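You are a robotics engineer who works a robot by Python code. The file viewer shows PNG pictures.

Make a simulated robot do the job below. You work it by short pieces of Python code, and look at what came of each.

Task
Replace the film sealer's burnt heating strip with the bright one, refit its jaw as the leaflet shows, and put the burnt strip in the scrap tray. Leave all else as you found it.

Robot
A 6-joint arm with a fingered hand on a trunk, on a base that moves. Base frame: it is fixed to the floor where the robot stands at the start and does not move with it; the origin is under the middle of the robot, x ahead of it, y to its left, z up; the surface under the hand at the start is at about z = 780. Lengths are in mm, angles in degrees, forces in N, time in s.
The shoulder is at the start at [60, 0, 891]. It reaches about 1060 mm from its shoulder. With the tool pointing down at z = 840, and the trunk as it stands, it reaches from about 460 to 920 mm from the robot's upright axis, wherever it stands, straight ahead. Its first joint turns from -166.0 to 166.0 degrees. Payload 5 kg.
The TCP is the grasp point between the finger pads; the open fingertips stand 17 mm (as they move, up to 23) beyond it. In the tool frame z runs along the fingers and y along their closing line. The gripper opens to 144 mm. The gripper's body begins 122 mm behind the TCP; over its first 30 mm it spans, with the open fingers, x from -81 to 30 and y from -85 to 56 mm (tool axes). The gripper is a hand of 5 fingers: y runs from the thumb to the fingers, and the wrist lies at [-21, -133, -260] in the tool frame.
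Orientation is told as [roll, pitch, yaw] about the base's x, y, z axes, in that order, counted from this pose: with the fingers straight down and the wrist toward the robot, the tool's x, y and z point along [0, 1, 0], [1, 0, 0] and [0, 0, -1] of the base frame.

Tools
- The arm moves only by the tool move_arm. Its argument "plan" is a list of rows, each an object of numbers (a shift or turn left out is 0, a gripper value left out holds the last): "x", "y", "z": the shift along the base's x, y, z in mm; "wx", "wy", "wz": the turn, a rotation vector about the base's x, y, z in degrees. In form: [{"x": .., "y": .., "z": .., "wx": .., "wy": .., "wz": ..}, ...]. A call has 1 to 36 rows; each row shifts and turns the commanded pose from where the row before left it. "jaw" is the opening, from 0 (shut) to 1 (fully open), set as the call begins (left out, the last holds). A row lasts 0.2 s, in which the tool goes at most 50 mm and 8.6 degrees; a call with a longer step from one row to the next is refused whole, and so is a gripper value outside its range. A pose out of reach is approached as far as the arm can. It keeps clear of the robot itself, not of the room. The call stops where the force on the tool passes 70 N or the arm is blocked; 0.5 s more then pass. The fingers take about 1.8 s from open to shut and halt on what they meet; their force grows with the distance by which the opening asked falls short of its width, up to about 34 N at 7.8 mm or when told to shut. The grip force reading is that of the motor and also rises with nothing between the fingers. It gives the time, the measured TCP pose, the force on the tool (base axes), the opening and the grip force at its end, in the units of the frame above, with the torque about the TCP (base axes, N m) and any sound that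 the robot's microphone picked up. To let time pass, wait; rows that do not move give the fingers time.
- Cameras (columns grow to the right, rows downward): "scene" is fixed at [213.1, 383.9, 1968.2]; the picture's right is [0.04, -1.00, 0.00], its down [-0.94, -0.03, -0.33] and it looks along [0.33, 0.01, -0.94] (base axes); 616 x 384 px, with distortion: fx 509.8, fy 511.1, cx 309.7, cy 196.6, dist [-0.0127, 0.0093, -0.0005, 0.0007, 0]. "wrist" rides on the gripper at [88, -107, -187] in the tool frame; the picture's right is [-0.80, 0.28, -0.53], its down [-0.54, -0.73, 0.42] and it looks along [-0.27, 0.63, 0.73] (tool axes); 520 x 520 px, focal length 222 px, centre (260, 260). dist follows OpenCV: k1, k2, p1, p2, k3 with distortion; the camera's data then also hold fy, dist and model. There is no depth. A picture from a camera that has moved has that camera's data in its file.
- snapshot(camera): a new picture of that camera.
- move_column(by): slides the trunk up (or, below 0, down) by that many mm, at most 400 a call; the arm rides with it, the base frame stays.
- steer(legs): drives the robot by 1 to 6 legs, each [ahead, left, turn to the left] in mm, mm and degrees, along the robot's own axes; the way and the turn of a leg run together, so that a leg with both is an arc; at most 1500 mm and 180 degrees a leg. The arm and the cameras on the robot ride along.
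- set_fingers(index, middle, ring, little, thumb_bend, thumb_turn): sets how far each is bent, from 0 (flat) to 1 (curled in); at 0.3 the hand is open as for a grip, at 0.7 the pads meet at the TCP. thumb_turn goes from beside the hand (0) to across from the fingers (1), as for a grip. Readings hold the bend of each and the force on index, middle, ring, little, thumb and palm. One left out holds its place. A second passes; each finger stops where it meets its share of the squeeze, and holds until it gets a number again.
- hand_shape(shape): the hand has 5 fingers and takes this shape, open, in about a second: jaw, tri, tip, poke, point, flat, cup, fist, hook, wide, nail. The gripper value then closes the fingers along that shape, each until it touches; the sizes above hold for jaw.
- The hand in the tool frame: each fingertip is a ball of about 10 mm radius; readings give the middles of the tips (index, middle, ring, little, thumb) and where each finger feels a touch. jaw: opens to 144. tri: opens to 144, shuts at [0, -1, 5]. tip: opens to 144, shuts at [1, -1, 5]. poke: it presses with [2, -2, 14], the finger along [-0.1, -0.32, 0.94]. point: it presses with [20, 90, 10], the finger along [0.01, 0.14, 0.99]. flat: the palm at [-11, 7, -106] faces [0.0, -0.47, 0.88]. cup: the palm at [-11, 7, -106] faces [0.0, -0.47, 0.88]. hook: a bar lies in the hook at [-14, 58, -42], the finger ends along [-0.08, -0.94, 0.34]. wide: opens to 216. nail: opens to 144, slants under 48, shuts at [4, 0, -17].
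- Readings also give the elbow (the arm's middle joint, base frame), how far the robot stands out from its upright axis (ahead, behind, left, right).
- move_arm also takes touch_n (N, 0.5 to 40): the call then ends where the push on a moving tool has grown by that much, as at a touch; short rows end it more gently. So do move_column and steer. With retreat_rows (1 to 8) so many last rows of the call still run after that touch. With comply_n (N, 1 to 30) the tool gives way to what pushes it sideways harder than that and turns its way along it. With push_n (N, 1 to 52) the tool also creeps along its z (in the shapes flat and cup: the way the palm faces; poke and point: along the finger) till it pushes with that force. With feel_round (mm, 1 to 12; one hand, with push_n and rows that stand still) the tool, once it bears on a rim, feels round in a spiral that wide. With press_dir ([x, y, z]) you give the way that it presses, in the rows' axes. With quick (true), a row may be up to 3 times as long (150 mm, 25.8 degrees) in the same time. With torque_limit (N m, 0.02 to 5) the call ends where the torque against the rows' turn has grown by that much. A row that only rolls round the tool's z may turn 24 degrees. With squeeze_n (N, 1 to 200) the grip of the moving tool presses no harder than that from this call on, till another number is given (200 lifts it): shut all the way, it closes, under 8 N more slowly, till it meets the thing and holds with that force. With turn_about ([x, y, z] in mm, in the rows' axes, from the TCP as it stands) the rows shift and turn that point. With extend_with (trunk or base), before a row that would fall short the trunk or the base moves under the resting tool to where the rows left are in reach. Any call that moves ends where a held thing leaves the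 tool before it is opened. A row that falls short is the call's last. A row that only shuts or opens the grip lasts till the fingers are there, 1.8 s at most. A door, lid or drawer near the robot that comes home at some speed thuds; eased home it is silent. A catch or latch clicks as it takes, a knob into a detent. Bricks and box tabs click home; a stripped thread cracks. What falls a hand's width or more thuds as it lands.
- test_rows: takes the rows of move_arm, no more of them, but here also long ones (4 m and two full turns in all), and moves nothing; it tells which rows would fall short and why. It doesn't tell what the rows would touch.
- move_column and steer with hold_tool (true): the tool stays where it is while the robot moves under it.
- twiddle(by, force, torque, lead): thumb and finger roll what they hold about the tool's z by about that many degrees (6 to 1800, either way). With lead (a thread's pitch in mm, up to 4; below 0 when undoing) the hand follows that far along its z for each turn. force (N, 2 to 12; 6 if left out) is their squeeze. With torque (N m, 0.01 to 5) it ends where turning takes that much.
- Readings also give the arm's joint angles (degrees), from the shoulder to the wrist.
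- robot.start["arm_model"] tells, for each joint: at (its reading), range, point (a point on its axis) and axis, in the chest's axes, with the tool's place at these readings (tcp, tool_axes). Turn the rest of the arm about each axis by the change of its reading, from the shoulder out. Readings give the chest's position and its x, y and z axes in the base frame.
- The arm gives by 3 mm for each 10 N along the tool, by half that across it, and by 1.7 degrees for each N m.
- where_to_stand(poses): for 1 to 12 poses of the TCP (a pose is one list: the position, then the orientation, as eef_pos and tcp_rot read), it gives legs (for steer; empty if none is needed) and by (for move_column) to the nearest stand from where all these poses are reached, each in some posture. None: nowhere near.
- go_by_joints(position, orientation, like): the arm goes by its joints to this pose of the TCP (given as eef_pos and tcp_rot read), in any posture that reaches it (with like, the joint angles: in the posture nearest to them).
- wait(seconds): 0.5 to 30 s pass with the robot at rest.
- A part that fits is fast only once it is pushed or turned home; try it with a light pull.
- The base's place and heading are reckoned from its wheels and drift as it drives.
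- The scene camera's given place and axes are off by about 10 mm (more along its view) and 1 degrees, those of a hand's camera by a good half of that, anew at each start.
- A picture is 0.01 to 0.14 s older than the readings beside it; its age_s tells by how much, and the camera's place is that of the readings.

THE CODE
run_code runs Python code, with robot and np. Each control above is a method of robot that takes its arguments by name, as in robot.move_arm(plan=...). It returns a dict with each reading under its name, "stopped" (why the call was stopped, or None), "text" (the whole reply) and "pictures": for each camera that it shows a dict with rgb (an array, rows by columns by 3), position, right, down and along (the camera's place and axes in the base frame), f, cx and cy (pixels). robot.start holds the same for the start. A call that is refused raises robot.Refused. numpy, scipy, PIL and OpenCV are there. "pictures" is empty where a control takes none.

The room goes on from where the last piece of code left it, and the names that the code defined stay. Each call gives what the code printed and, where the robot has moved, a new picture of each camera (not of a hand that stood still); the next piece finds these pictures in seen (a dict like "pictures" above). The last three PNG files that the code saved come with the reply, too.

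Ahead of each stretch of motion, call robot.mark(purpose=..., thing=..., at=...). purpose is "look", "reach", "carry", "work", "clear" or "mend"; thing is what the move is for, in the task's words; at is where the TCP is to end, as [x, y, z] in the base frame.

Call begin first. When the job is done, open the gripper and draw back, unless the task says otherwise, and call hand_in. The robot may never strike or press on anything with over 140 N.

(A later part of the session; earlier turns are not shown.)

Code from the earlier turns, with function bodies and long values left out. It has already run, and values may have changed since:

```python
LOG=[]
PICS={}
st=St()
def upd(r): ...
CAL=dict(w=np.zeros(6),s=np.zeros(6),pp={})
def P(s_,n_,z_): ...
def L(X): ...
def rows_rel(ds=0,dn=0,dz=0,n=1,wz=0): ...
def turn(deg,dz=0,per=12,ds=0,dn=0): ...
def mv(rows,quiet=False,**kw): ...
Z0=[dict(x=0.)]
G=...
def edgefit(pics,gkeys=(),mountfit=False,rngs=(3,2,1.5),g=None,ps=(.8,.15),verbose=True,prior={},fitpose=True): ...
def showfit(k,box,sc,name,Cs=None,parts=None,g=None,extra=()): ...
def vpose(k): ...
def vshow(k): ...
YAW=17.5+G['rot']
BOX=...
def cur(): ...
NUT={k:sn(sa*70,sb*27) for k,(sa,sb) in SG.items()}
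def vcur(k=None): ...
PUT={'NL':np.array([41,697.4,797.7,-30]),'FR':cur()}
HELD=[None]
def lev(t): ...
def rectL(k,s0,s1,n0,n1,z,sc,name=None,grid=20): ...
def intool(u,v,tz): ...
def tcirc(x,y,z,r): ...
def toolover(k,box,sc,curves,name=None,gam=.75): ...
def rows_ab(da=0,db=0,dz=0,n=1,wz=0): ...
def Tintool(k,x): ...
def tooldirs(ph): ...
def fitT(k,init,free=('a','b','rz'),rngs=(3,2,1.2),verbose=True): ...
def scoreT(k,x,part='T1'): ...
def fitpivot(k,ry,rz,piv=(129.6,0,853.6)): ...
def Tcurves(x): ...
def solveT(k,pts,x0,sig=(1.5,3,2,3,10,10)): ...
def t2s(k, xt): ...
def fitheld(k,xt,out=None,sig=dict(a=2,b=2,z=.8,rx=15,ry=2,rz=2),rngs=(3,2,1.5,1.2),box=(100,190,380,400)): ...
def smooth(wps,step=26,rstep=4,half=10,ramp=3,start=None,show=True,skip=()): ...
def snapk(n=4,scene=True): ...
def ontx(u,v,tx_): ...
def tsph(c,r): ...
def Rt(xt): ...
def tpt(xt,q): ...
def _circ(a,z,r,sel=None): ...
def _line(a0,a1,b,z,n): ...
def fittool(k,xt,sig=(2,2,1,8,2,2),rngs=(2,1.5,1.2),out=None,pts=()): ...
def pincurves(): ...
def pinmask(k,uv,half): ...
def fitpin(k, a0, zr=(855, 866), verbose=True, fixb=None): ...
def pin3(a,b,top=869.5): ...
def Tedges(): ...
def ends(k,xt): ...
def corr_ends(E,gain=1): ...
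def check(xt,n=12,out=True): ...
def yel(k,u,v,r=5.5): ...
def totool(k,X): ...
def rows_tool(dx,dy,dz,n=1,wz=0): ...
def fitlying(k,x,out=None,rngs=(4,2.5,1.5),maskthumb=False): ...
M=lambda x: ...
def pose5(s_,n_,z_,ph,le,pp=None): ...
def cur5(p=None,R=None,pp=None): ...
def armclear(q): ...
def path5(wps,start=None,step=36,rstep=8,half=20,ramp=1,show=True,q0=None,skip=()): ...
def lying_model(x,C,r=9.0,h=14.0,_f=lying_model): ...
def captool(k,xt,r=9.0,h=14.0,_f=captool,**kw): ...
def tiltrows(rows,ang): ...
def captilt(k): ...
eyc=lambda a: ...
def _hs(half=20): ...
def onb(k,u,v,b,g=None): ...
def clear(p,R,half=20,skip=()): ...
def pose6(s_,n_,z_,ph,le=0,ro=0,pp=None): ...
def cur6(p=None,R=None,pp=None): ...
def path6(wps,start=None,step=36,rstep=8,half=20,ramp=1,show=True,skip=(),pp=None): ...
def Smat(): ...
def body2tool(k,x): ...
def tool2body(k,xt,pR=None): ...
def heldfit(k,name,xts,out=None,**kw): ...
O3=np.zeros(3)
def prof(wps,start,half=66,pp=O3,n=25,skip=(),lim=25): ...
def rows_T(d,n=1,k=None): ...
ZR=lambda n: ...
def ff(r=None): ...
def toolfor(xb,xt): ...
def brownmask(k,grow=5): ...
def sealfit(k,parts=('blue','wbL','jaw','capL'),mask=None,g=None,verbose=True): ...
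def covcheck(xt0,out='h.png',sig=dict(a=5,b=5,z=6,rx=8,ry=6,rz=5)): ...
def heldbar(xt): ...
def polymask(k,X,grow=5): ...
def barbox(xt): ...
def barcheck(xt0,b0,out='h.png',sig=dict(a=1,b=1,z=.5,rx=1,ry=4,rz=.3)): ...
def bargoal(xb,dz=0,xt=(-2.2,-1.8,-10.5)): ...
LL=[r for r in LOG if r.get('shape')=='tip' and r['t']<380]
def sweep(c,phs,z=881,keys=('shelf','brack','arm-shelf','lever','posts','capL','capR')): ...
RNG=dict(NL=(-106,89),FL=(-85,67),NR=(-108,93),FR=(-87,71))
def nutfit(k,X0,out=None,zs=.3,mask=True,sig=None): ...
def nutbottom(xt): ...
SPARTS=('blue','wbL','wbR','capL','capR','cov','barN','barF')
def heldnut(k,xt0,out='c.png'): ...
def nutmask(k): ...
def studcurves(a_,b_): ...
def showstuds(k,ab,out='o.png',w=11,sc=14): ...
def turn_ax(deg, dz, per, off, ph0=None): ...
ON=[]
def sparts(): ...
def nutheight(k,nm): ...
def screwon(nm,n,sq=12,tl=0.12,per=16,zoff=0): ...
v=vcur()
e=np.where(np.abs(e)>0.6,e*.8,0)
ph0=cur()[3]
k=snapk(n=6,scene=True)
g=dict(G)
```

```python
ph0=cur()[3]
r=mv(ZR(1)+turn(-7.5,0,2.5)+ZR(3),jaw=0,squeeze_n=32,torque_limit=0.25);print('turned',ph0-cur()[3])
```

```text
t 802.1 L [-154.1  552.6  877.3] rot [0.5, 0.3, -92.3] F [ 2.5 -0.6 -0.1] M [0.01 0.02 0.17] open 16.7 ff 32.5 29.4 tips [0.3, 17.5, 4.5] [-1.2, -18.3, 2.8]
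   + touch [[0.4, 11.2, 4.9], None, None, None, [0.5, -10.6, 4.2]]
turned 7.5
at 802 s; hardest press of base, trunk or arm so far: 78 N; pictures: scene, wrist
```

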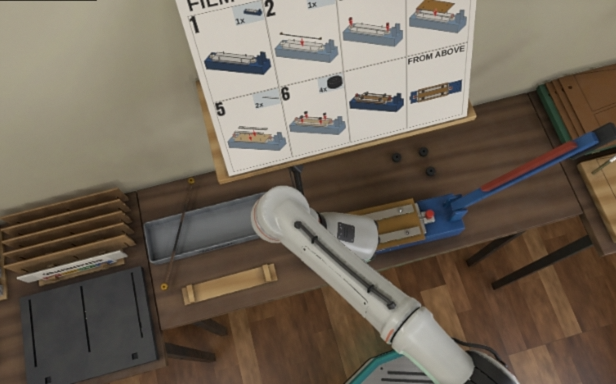

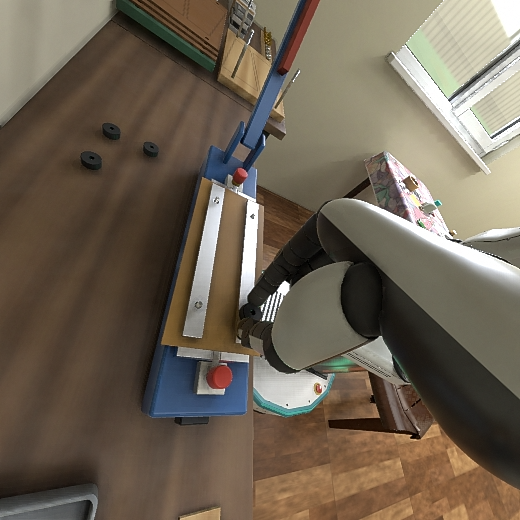

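```python
for i in range(3):
    r=upd(robot.wait(seconds=0.7));print(r['t'],r['moment'],r['finger forces'],r['fingertips'][0],r['fingertips'][4])
```

```text
802.8 [-0.03, 0.03, 0.19] [32.3, 0.0, 0.0, 0.0, 29.3, 0.0] [0.3, 17.5, 4.5] [-1.2, -18.3, 2.8]
803.5 [0.03, 0.01, 0.19] [32.3, 0.1, 0.0, 0.0, 29.3, 0.0] [0.3, 17.5, 4.5] [-1.2, -18.3, 2.8]
804.2 [-0.01, 0.03, 0.18] [32.3, 0.1, 0.1, 0.1, 29.3, 0.0] [0.3, 17.5, 4.5] [-1.2, -18.3, 2.8]
at 804 s; hardest press of base, trunk or arm so far: 78 N; pictures: scene, wrist
```

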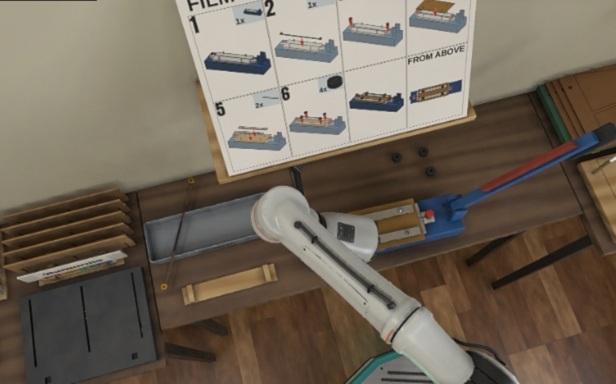

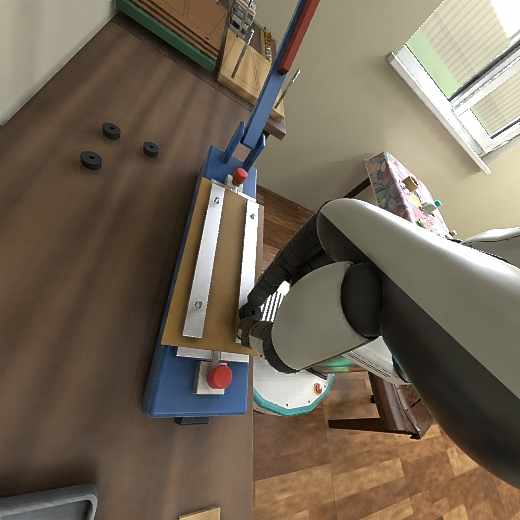

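```python
print([(r_['t'],r_['heard']) for r_ in LOG if 'heard' in r_])
r=mv(Z0+turn(8,0,8),jaw=0.22)
k=snapk(n=8,scene=False);k_NL=k
def hfit(k,nm,guess,parts):
    sealfit(k,parts=parts,mask=nutmask(k),verbose=False)
    g=dict(G);g['dz'+nm]=guess;edgefit({k:['nut'+nm]},gkeys=['dz'+nm],g=g,fitpose=False,rngs=(2,1.5,1.2),verbose=False);return round(g['dz'+nm],2)
print('now',hfit(k,'NL',0,SPARTS),hfit(k,'NL',-.6,SPARTS));vshow(k)
old=[(k_,L(v['tcp']).round(1).tolist(),round((v['rot'][2]-YAW+180)%360-180)) for k_,v in PICS.items() if v.get('shape')=='tip' and k_.isdigit() and int(k_)<140]
print(old)
```

```text
[(485.4, 'pop'), (498.3, 'pop'), (610.7, 'snap'), (633.0, 'snap')]
t 806.3 L [-156.2  553.2  877.3] rot [0.4, 0.0, -84.6] F [-0.7 -0.8  0.6] M [ 0.05 -0.01  0.  ] open 30.6 ff 0.1 0.1 tips [-0.1, 25.6, 6.1] [-0.2, -27.2, 5.2]
now -0.53 -0.54
310 vision [-70.73 -26.47 876.98] [ 3.9000e-01 -9.0000e-02 -1.0018e+02] read [-70.7 -27.4 877.3] [   0.4    0.  -100.4]
[('105', [-13.6, 597.3, 878.9], -90), ('106', [-14.6, 597.1, 878.5], 72), ('107', [-14.9, 596.3, 878.9], -91), ('108', [-12.4, 597.4, 879.1], -90), ('109', [-14.0, 599.3, 877.2], -90), ('110', [-15.8, 598.1, 879.5], -90), ('111', [-13.5, 599.7, 879.5], -90), ('112', [-14.5, 597.6, 880.0], -90), ('113', [-14.7, 597.4, 878.7], -90), ('114', [-13.7, 597.5, 880.8], -90), ('115', [-14.3, 599.7, 881.0], -90), ('116', [-15.1, 597.0, 896.8], 73), ('117', [-15.4, 546.6, 893.8], -108), ('118', [-13.5, 545.4, 877.3], -108), ('119', [-13.2, 544.6, 878.0], 94), ('120', [-13.8, 543.3, 878.5], -108), ('121', [-13.7, 544.6, 878.0], -108), ('122', [-13.4, 542.9, 880.0], -108), ('123', [-14.0, 546.0, 878.2], -108), ('124', [-13.6, 543.0, 878.1], -108), ('125', [-13.3, 545.2, 879.9], -108), ('126', [-14.7, 543.8, 880.2], -108),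 ('127', [-13.5, 544.1, 896.2], 94), ('128', [-156.9, 597.8, 892.3], -89), ('129', [-153.5, 597.4, 878.5], -89), ('130', [-154.8, 597.2, 878.3], -89), ('131', [-153.7, 597.3, 878.6], -89), ('132', [-153.5, 597.0, 879.1], -89), ('133', [-154.3, 596.1, 878.0], -89), ('134', [-153.9, 599.2, 879.6], -89), ('135', [-153.8, 596.7, 880.5], -89), ('136', [-153.7, 598.4, 879.6], -89), ('137', [-155.9, 598.8, 879.7], -89), ('138', [-153.7, 596.6, 879.9], -89), ('139', [-153.2, 595.1, 895.5], 72)]
at 806 s; hardest press of base, trunk or arm so far: 78 N; pictures: scene, wrist
```

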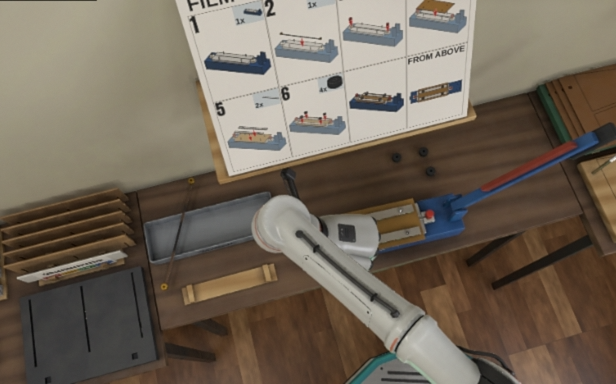

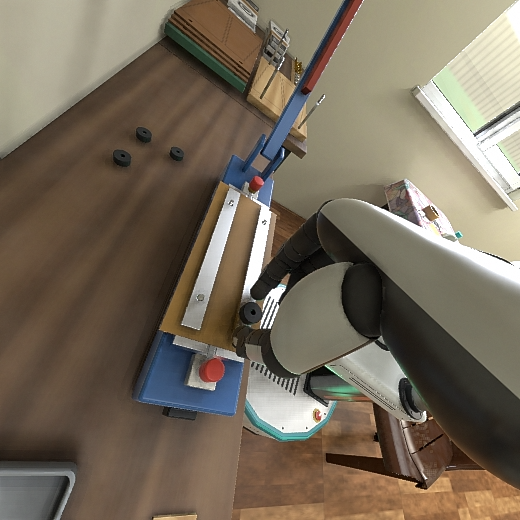

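```python
Gn=dict(G);G.update(cs=-83.6,cn=571.6,rot=0.25,bNb=0.,bFb=0.)
sav={k_:CAL['pp'].get(k_,np.zeros(6)).copy() for k_,_,_ in old}
for nm,ks,step in (('FR',['105','107','108','109','110','111','112','113','114','115'],163),('NR',['118','120','121','122','123','124','125','126'],202),('FL',['129','130','131','132','133','134','135','136','137','138'],161)):
    hs=[hfit(k_,nm,i*step/450,SPARTS) for i,k_ in enumerate(ks)]
    print(nm,[float(h) for h in hs],'offset',round(np.mean([h-i*step/450 for i,h in enumerate(hs)]),2),'fit',np.polyfit(np.arange(len(ks))*step/360,hs,1).round(2))
G.update(Gn)
```

```text
FR [-0.72, -0.14, 0.55, 0.71, 1.4, 1.27, 1.91, 2.17, 2.45, 2.52] offset -0.42 fit [ 0.79 -0.39]
NR [0.31, 1.12, 1.2, 1.71, 1.98, 2.39, 2.88, 3.2] offset 0.28 fit [0.7  0.48]
FL [-0.0, 0.15, 0.43, 0.87, 1.18, 1.58, 1.93, 2.12, 2.24, 2.92] offset -0.27 fit [ 0.72 -0.1 ]
at 806 s; hardest press of base, trunk or arm so far: 78 N; pictures: none, as the robot has not moved
```

```python
r=mv(turn(60,0,20))
k=snapk(n=3,scene=False);sealfit(k,parts=sparts(),mask=nutmask(k),verbose=False)
v=vcur();e=np.r_[NUT['NL'],877.2]-v[:3];print(e.round(1));e=np.where(np.abs(e)>0.7,e*.8,0)
for j in range(2):
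    ph0=cur()[3]
    rows=turn(-30,0,6,ds=e[0]*(j==0),dn=e[1]*(j==0))
    r=mv((Z0 if j==0 else [])+rows,jaw=0,squeeze_n=22,torque_limit=0.3 if j==0 else 0.12);print('turned',ph0-cur()[3],r['moment'])
    if r['stopped'] or r['moment'][2]>0.26: break
```

```text
t 807.4 L [-155.5  554.1  877.4] rot [0.3, 0.4, -24.6] F [-0.2  0.7 -0.4] M [ 0.03  0.03 -0.01] open 30.6 ff 0.0 0.0 tips [-0.1, 25.6, 6.1] [2.2, -27.4, 5.1]
[-0.3 -1.4  1.8]
t 809.9 L [-155.4  554.1  877.7] rot [0.9, 0.1, -54.6] F [0.3 5.5 0.8] M [ 0.04 -0.    0.19] open 14.9 ff 23.7 21.1 tips [2.0, 17.7, 4.6] [-4.1, -19.2, 3.3]
   + touch [[0.5, 10.1, 4.5], None, None, None, [-2.6, -11.4, 3.8]]
turned 29.999999999999986 [0.01, -0.04, 0.19]
t 811.2 L [-154.   552.8  877.7] rot [1.0, 0.0, -84.0] F [-1.3  1.6 -0.4] M [ 0.05 -0.05  0.25] open 15.0 ff 22.0 23.6 tips [0.3, 15.8, 4.4] [-2.9, -18.5, 4.8]
   + touch [[0.4, 10.4, 5.8], None, None, None, [-1.7, -12.3, 4.3]]
turned 29.39999999999999 [-0.03, -0.06, 0.25]
at 811 s; hardest press of base, trunk or arm so far: 78 N; pictures: scene, wrist
```

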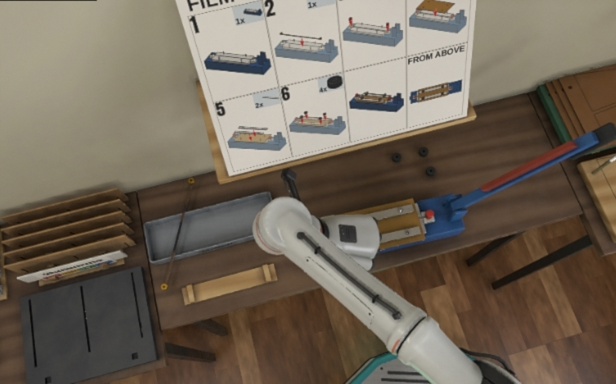

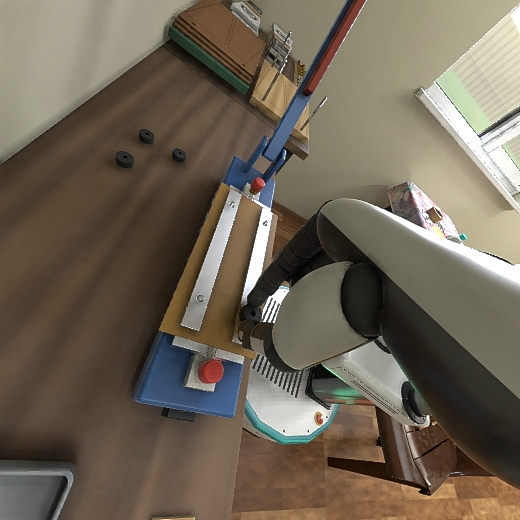

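```python
r=upd(robot.wait(seconds=1.0));print(r['t'],r['moment'],r.get('heard'))
```

```text
812.2 [0.01, 0.01, 0.26] None
at 812 s; hardest press of base, trunk or arm so far: 78 N; pictures: scene, wrist
```

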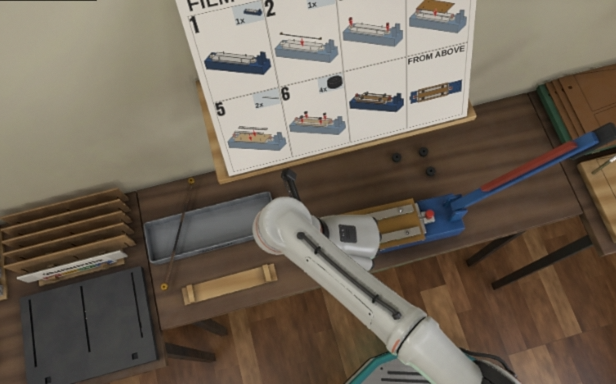

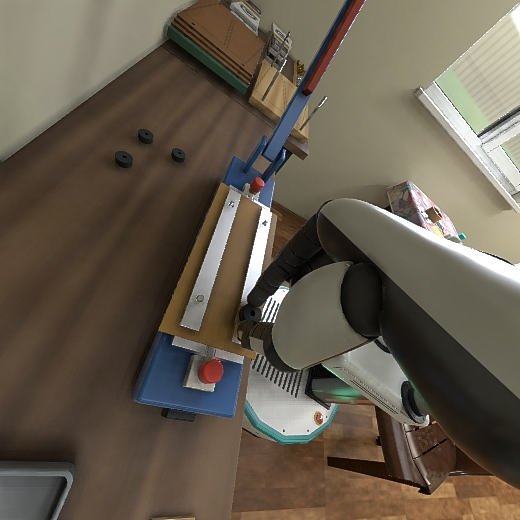

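```python
robot.mark(purpose='clear',thing='first black nut',at=list(map(float,P(*NUT['NL'],898))))
r=mv(Z0,jaw=0.22);HELD[0]=None;ON.append('NL')
BOX['nNL']=(NUT['NL'][0]-11,NUT['NL'][0]+11,NUT['NL'][1]-11,NUT['NL'][1]+11,860,875.1)
k=snapk(n=6,scene=False);sealfit(k,parts=SPARTS,mask=nutmask(k),verbose=False);vshow(k)
XN={}
for nm in('NR','FR','FL'):
    _,XN[nm]=nutfit(k,P(*PUT[nm][:2],794.5),mask=False,out='c.png' if nm=='NR' else None)
s0=cur6(*vpose(k),pp=O3);ln=L(XN['NR']);BOX.pop('pNR',None)
wp=[(s0[0]+1,s0[1]+1,898,-99,0,0),(-70,595,904,-72,0,0),(40,665,892,-44,0,0),(98,696,852,-31,0,0),(ln[0],ln[1],817,-30,0,0)]
prof(wp,s0,half=26,n=16)
```

```text
t 813.7 L [-153.5  552.8  876.3] rot [0.7, 0.1, -84.4] F [-0.7  0.1  0.1] M [-0.02 -0.02 -0.04] open 32.0 ff 0.0 0.1 tips [0.9, 26.4, 6.0] [0.7, -27.0, 4.1]
312 vision [-68.58 -26.81 876.89] [   0.75   -0.1  -100.  ] read [-68.  -27.7 876.3] [ 7.000e-01  1.000e-01 -1.002e+02]
top [ 1.9516e+02  2.3065e+02  8.5340e+01  1.0000e-01 -7.5000e-01] bottom [195.03 230.63  95.34] sd [0.23 0.45 0.3  0.01 0.01] n 63
   nut top [111.8 699.  794.5] sealer [192.8 126.4 794.5]
top [ 2.4889e+02  2.1917e+02  8.5980e+01  1.0000e-01 -7.5000e-01] bottom [248.76 219.15  95.98] sd [0.26 0.43 0.3  0.01 0.01] n 63
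   nut top [111.5 753.9 794.5] sealer [190.8 181.3 794.5]
top [ 2.3713e+02  1.4933e+02  8.5720e+01  1.0000e-01 -7.5000e-01] bottom [237.   149.31  95.71] sd [0.23 0.34 0.3  0.01 0.01] n 63
   nut top [ 40.7 756.6 794.5] sealer [120.  181.8 794.5]
[-154, 554, 877, -102, -1, 0] {'base': 19, 'jaw': 4, 'studs': -8, 'capL': 11, 'sheet': 4, 'barF': 24, 'barN': -1, 'nNL': 1} 80
[-152, 555, 899, -98, 0, 0] {'studs': 14, 'capL': 24, 'barN': 21, 'nNL': 10} 79
[-143, 560, 901, -93, 0, 0] {'studs': 16, 'barN': 23, 'nNL': 10} 82
[-125, 568, 903, -87, 0, 0] {'studs': 18, 'nNL': 11} 85
[-103, 578, 904, -81, 0, 0] {'studs': 19, 'nNL': 18} 88
[-81, 589, 904, -75, 0, 0] {'studs': 19} 91
[-60, 601, 904, -69, 0, 0] {'studs': 19} 94
[-39, 614, 903, -63, 0, 0] {'studs': 18} 95
[-17, 629, 901, -58, 0, 0] {'studs': 17, 'barF': 24} 97
[6, 644, 898, -52, 0, 0] {'studs': 19, 'barF': 22} 97
[28, 658, 894, -47, 0, 0] {'sheet': 23, 'barF': 25} 98
[49, 670, 889, -42, 0, 0] {'sheet': 23} 98
[71, 683, 878, -36, 0, 0] {} 98
[90, 693, 862, -32, 0, 0] {} 98
[103, 697, 843, -31, 0, 0] {} 99
[112, 699, 817, -30, 0, 0] {'base': 19, 'table': 20, 'pFR': 14, 'lever': 21} 101
at 814 s; hardest press of base, trunk or arm so far: 78 N; pictures: scene, wrist, c.png
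```

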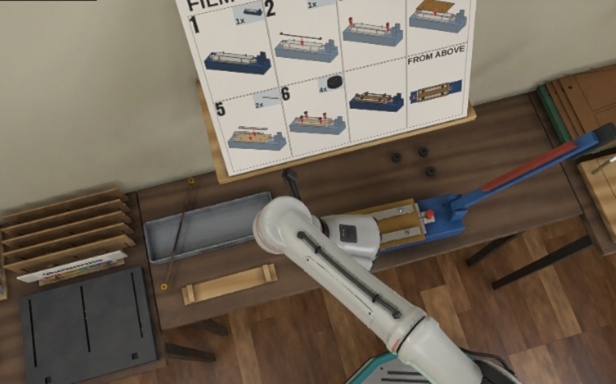

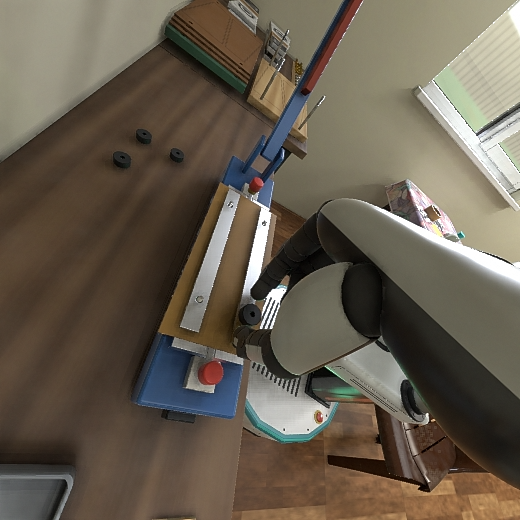

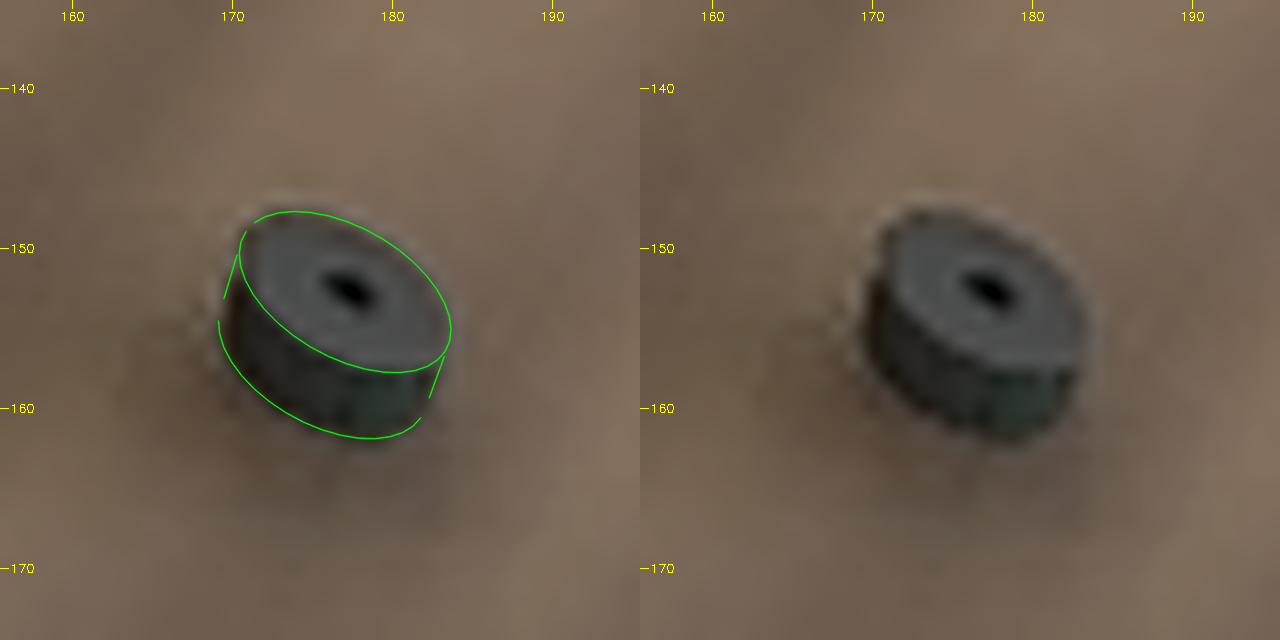

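```python
def godown(nm):
    k=snapk(n=5,scene=False);xt,X=nutfit(k,XN[nm])
    d=np.r_[xt[0]-0.8,xt[1]+0.4]
    if np.abs(d).max()>6: return None
    r=mv(rows_T((d[0],d[1],xt[2]-8),2)+rows_T((0,0,6.5),4),touch_n=3)
    k=snapk(n=5,scene=False);xt,bt=captool(k,[0.8,-0.4,3.4,0,0],11.0,10.0,sig=(3,3,.3,.01,.01),out='c.png');return xt
robot.mark(purpose='reach',thing='second black nut',at=list(map(float,P(ln[0],ln[1],798))))
rows=path6(wp,start=s0,half=26,pp=O3,step=38,skip=('studs','barN','nNL'))
r=mv(rows)
if not r['stopped']: xt=godown('NR')
```

```text
12 rows; clearance {'base': 19, 'jaw': 4, 'table': 20, 'pFR': 14, 'capL': 11, 'sheet': 4, 'barF': 22, 'lever': 21} q [-12.  15.   0. 101. -38.  38.  34.]
t 817.3 L [112.  698.5 818.6] rot [-0.4, 0.2, -12.8] F [0.2 0.6 0.3] M [ 0.   -0.02  0.01] open 31.6 ff 0.0 0.0 tips [0.9, 26.4, 6.0] [0.7, -27.0, 4.1]
top [ 0.21  0.43 24.38 -0.15  0.29] bottom [ 0.26  0.45 34.38] sd [0.21 0.25 0.3  0.01 0.01] n 48
   nut top [110.8 698.4 794.6] sealer [191.8 125.8 794.6]
t 819.6 L [112.3 698.6 797.7] rot [-0.4, 0.2, -12.8] F [-0.4  0.8  0.3] M [ 0.06 -0.04  0.02] open 31.8 ff 0.9 0.0 tips [0.9, 26.4, 6.0] [0.7, -27.0, 4.1]
   STOP stopped in row 6: the force on the tool changed by as much as was asked; the commanded pose now lies on the row's line, as far along as the tool got
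   + touch [[3.6, 28.0, 18.1], None, None, None, None]
top [ 1.2  -0.78  3.35 -0.    0.  ] bottom [ 1.2  -0.78 13.35] sd [0.2  0.23 0.3  0.01 0.01] n 61
at 820 s; hardest press of base, trunk or arm so far: 78 N; pictures: scene, wrist, c.png
```

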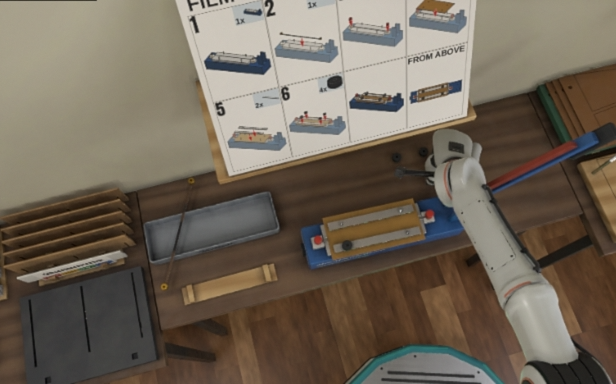

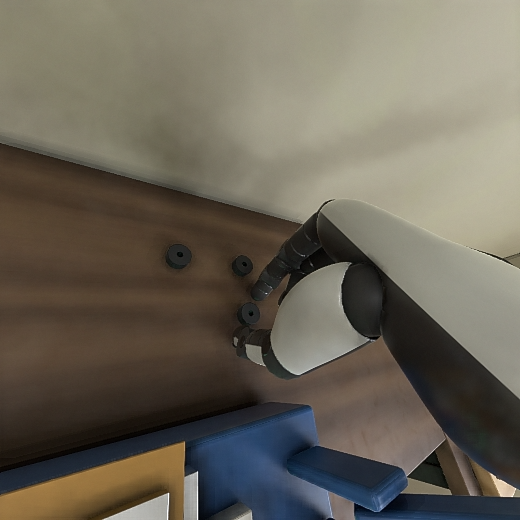

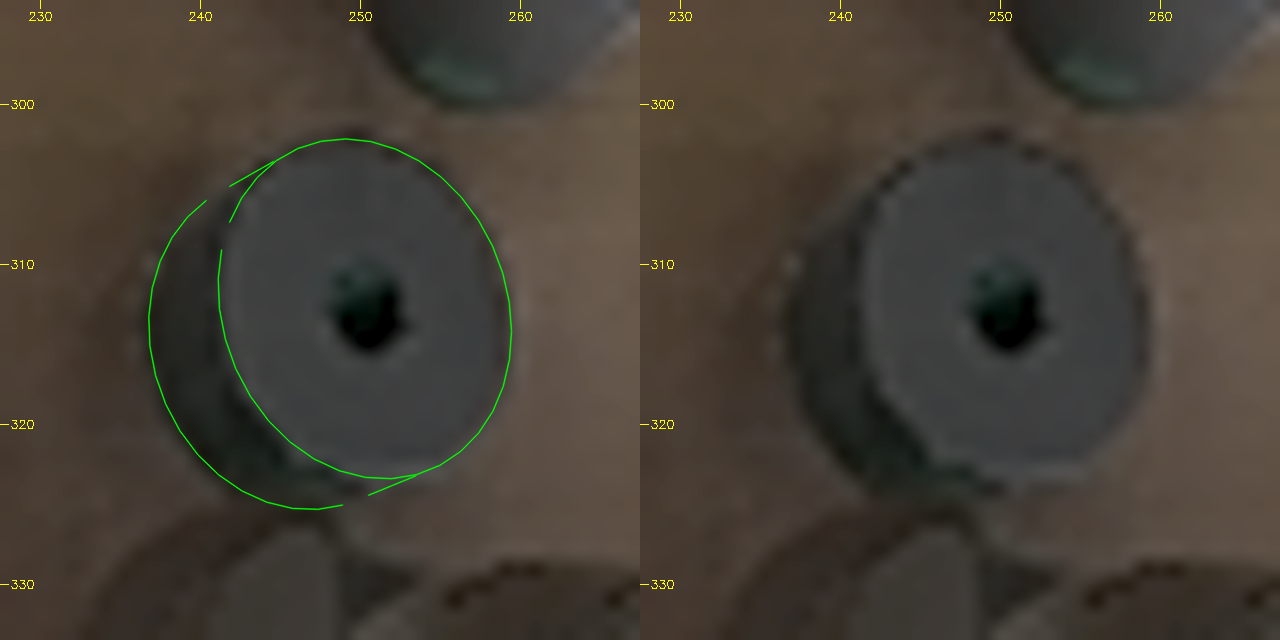

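```python
def pickup(nm,xt,thing):
    r=mv(rows_T((xt[0]-0.9,xt[1]+0.4,0),1)+ZR(5),jaw=0,squeeze_n=6,push_n=2)
    robot.mark(purpose='carry',thing=thing,at=list(map(float,P(*NUT[nm],882))))
    r=mv(rows_rel(0,0,8,2))
    k=snapk(n=5,scene=False);xtn,_=captool(k,[1,0,3.2,0,0],11.0,10.0,sig=(3,3,.5,3,3),out='c.png');HELD[0]=np.array([[1,0.5,8,11.5],[1,0.5,12.5,5.5]]);return xtn
xtn=pickup('NR',xt,'second black nut')
nb=nutbottom(xtn);s0=cur6(pp=nb);c=NUT['NR']
wp=[(s0[0]-8,s0[1],828,-25,0,0),(58,684,870,-4,0,0),(2,628,886,34,0,0),(-16,568,885,74,0,0),(c[0],c[1],872,RNG['NR'][1],0,0)]
prof(wp,s0,half=20,pp=nb,n=14)
rows=path6(wp,start=s0,half=20,pp=nb,step=34)
```

```text
t 822.0 L [112.  698.3 798.5] rot [-0.4, 0.1, -12.8] F [0.6 0.1 2.3] M [ 0.03 -0.04 -0.02] open 16.4 ff 8.2 5.8 tips [1.0, 17.1, 5.9] [0.5, -20.1, 4.8]
   + touch [[2.4, 13.8, 8.9], None, None, None, [0.2, -9.8, 4.1]]
t 822.7 L [110.5 698.8 805.3] rot [-0.4, 0.1, -12.8] F [0.3 0.  0.2] M [0.01 0.02 0.  ] open 16.3 ff 5.7 5.7 tips [1.0, 17.1, 5.9] [0.5, -20.1, 4.8]
   + touch [[0.6, 10.5, 5.6], None, None, None, [0.4, -10.1, 3.8]]
top [1.11 0.85 3.14 1.15 0.85] bottom [ 1.26  0.65 13.13] sd [0.27 0.38 0.49 2.07 1.71] n 47
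[110, 700, 788, -31, 0, 0] {'base': 22, 'table': 6, 'pFR': 14, 'lever': 18} 101
[101, 700, 830, -25, 0, 0] {} 99
[82, 695, 854, -15, 0, 0] {} 99
[59, 685, 869, -5, 0, 0] {} 99
[42, 673, 876, 5, 0, 0] {} 100
[25, 659, 881, 15, 0, 0] {} 101
[11, 643, 885, 25, 0, 0] {} 101
[2, 628, 886, 34, 0, 0] {'studs': 23, 'barF': 25} 101
[-5, 612, 886, 44, 0, 0] {'studs': 17, 'barF': 23} 100
[-10, 597, 886, 54, 0, 0] {'studs': 16, 'capR': 25, 'barF': 23} 99
[-14, 582, 885, 64, 0, 0] {'studs': 16, 'barF': 25} 98
[-16, 569, 885, 73, 0, 0] {'studs': 15, 'barN': 23} 96
[-16, 558, 881, 83, 0, 0] {'jaw': 23, 'studs': 11, 'capR': 25, 'sheet': 23, 'barN': 18} 94
[-16, 549, 872, 93, 0, 0] {'shelf': 24, 'jaw': 15, 'studs': 2, 'capR': 23, 'sheet': 14, 'barN': 9, 'arm-shelf': 20} 92
17 rows; clearance {'shelf': 24, 'base': 22, 'jaw': 15, 'studs': 2, 'table': 6, 'pFR': 14, 'capR': 23, 'sheet': 14, 'barF': 23, 'barN': 9, 'lever': 18, 'arm-shelf': 20} q [  -7.   14.    0.   92.    4.  103. -143.]
at 823 s; hardest press of base, trunk or arm so far: 78 N; pictures: scene, wrist, c.png
```

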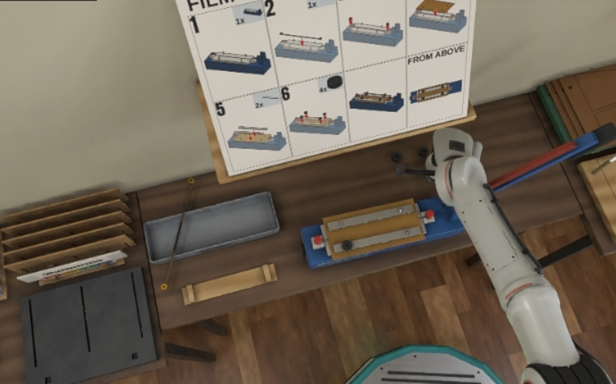

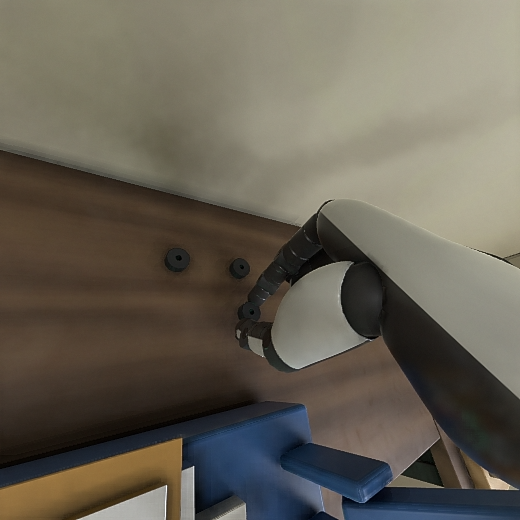

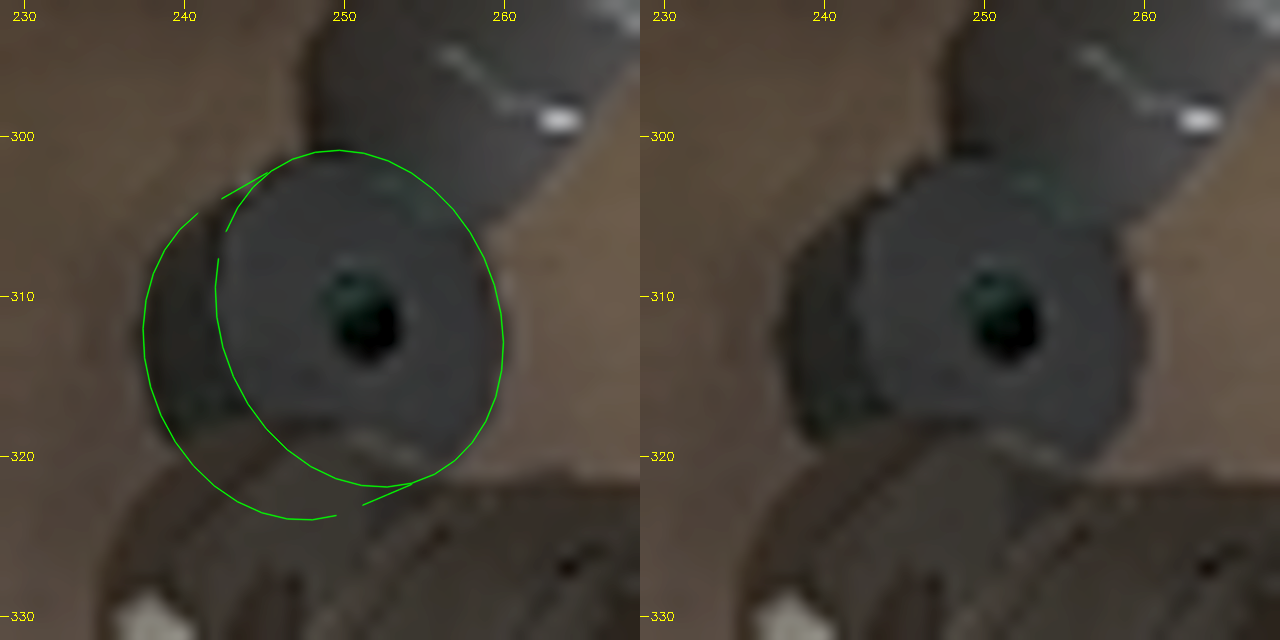

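```python
r=mv(rows)
k=snapk(n=5,scene=False);C=sealfit(k,parts=sparts(),mask=nutmask(k));vshow(k);showfit(k,(130,200,400,520),3,'f.png',C)
xtn,B_=heldnut(k,xtn)
showstuds(k,[(70,-27),(70,27)])
```

```text
t 826.7 L [-12.4 549.6 890.2] rot [0.2, 0.1, 110.9] F [-0.4 -0.2 -0.3] M [ 0.01  0.02 -0.03] open 16.7 ff 5.5 5.6 tips [1.0, 17.1, 5.9] [1.1, -20.2, 4.4]
   + touch [[0.7, 11.4, 5.5], None, None, None, [1.1, -11.2, 3.9]]
316 n 203 mad 0.3 [ 1.78  0.9  -1.32  0.14 -0.03  0.1 ]
316 vision [ 72.11 -25.01 888.01] [ 1.000e-01 -8.000e-02  9.525e+01] read [ 73.1 -26.7 890.2] [ 0.2  0.1 95.1]
top [ 2.15  0.66  3.1   1.47 -0.64] bottom [ 2.04  0.4  13.09] sd [0.26 0.34 0.49 1.62 1.46] n 46
   nut top [ 71.6 -27.2 884.9] collar bottom [ 71.8 -27.2 870.4]
at 827 s; hardest press of base, trunk or arm so far: 78 N; pictures: scene, wrist, f.png, c.png, o.png
```

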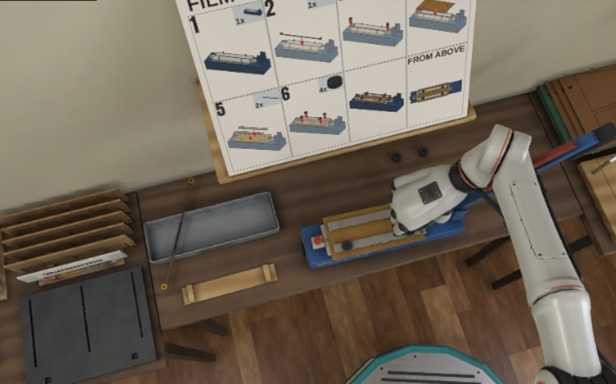

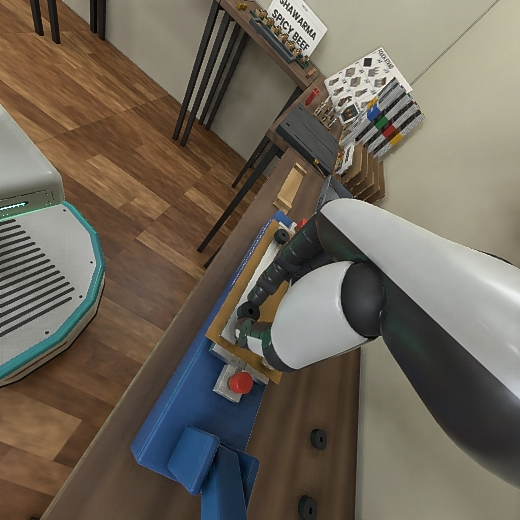

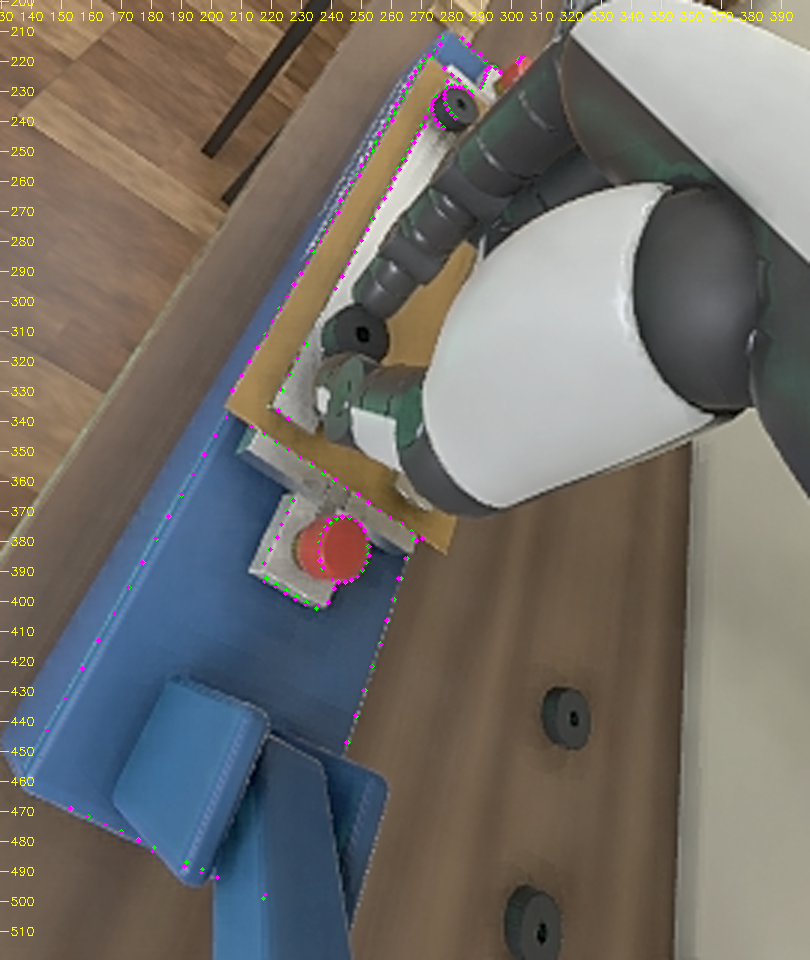

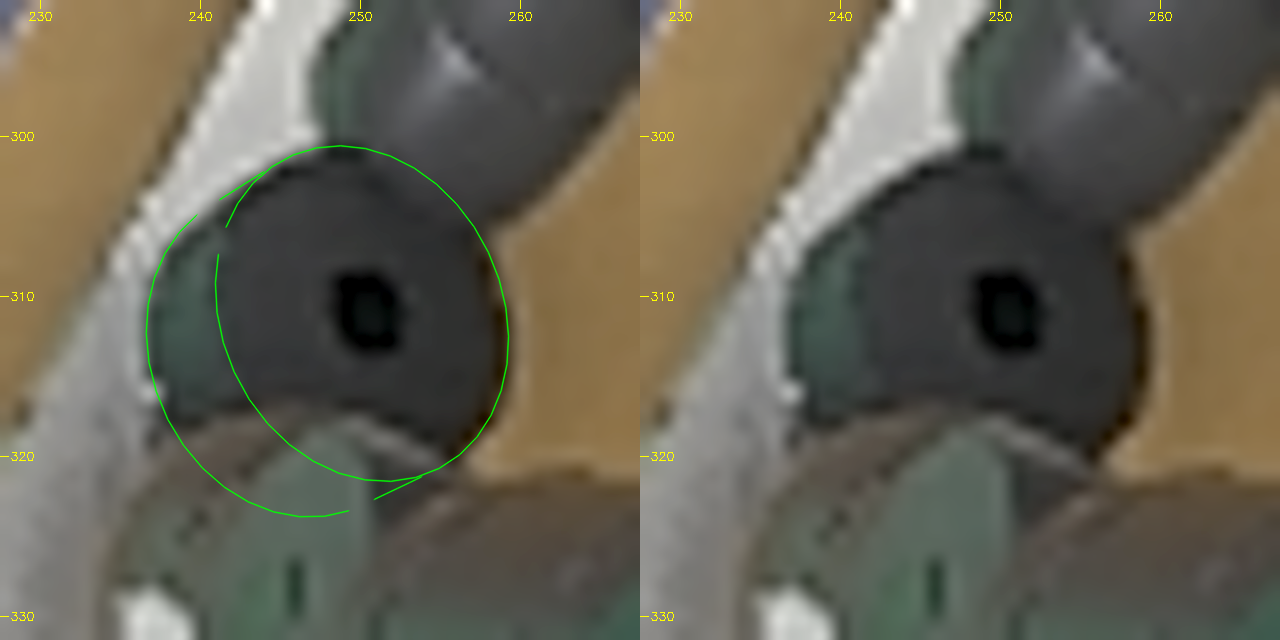

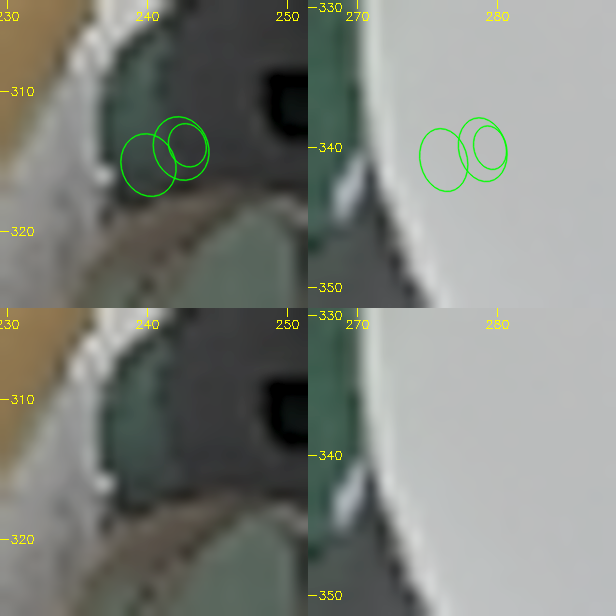

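```python
r=mv(rows_ab(-1.7,0.2,-1,1)+rows_ab(0,0,-7.5,6),touch_n=3)
k=snapk(n=5,scene=False);C=sealfit(k,parts=sparts(),mask=nutmask(k));vshow(k)
xtn,B_=heldnut(k,xtn)
```

```text
t 828.5 L [-14.  549.8 885.2] rot [0.3, 0.1, 110.8] F [-0.7 -1.  -0.3] M [-0.01  0.03  0.  ] open 14.4 ff 6.1 5.1 tips [1.0, 17.1, 5.9] [-0.5, -20.4, 4.5]
   STOP stopped in row 7: the force on the tool changed by as much as was asked; the commanded pose now lies on the row's line, as far along as the tool got
   + touch [[1.0, 11.5, 6.3], None, None, None, [0.3, -10.0, 5.3]]
317 n 206 mad 0.31 [ 0.6   0.34 -1.83  0.22  0.09  0.15]
317 vision [ 69.36 -23.97 882.56] [ 0.3  -0.16 95.1 ] read [ 71.5 -26.5 885.2] [ 0.3  0.1 95. ]
top [ 1.88  0.25  2.99  0.78 -1.33] bottom [ 1.65  0.12 12.99] sd [0.26 0.35 0.49 1.62 1.44] n 47
   nut top [ 69.3 -25.9 879.6] collar bottom [ 69.3 -25.8 865.1]
at 829 s; hardest press of base, trunk or arm so far: 78 N; pictures: scene, wrist, c.png
```

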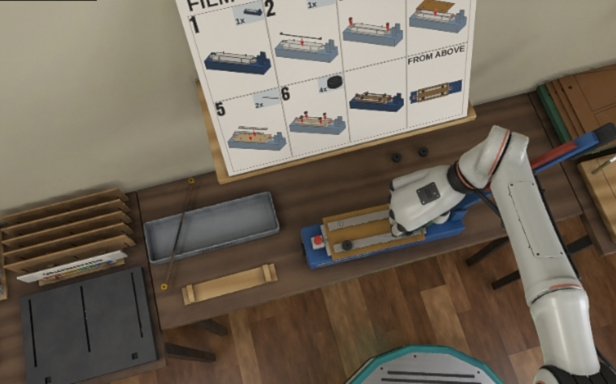

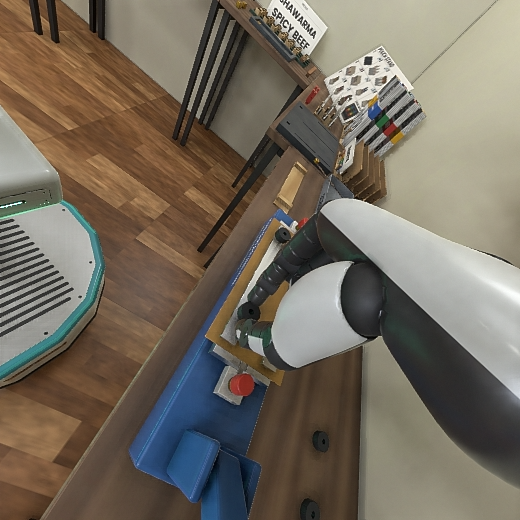

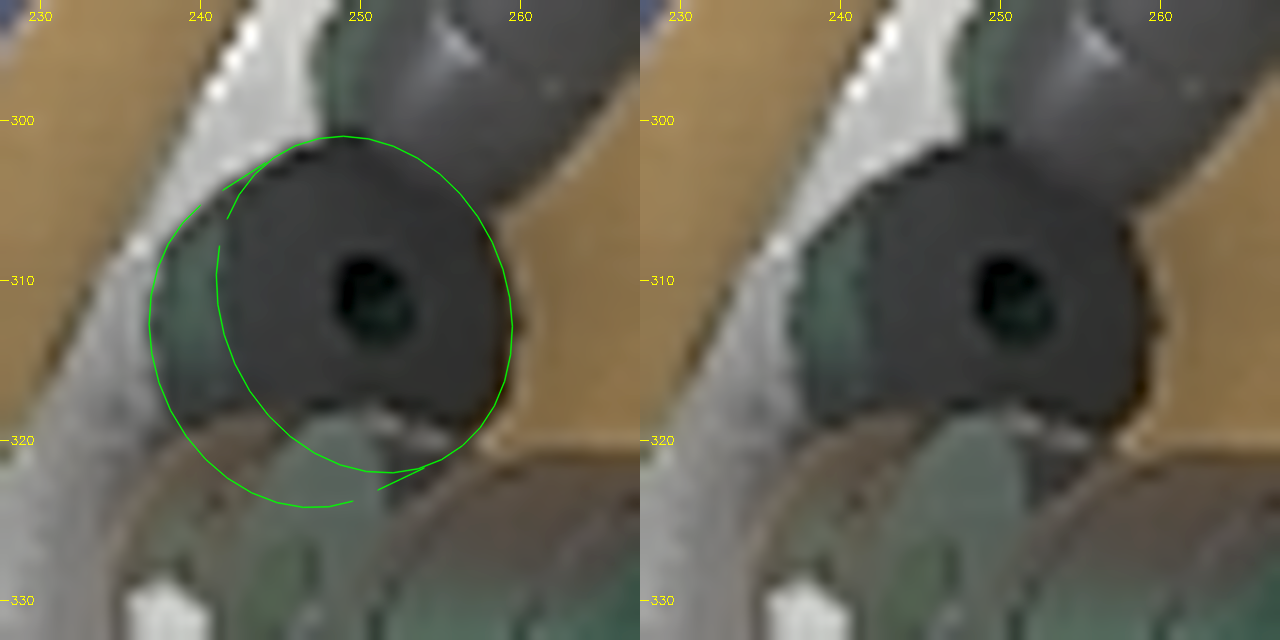

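```python
r=mv(rows_ab(0,-0.4,-1,1)+rows_ab(0,0,-4,4),touch_n=3)
k=snapk(n=5,scene=False);C=sealfit(k,parts=sparts(),mask=nutmask(k));vshow(k)
xtn,B_=heldnut(k,xtn)
```

```text
t 829.8 L [-14.7 549.7 881.1] rot [0.3, 0.1, 110.8] F [-2.6  1.1  1.5] M [-0.02  0.03 -0.02] open 14.3 ff 6.7 4.9 tips [1.1, 19.3, 5.9] [0.2, -19.2, 4.1]
   + touch [[1.7, 10.8, 5.8], None, None, None, [0.1, -10.2, 3.7]]
318 n 190 mad 0.27 [ 0.22 -0.63 -1.29  0.1  -0.05  0.28]
318 vision [ 70.07 -25.1  879.97] [1.500e-01 6.000e-02 9.521e+01] read [ 70.8 -26.7 881.1] [ 0.3  0.1 95. ]
top [ 1.71  1.    2.93  0.82 -2.24] bottom [ 1.32  0.86 12.92] sd [0.26 0.37 0.49 1.75 1.41] n 44
   nut top [ 69.2 -26.9 877. ] collar bottom [ 69.3 -26.6 862.6]
at 830 s; hardest press of base, trunk or arm so far: 78 N; pictures: scene, wrist, c.png
```

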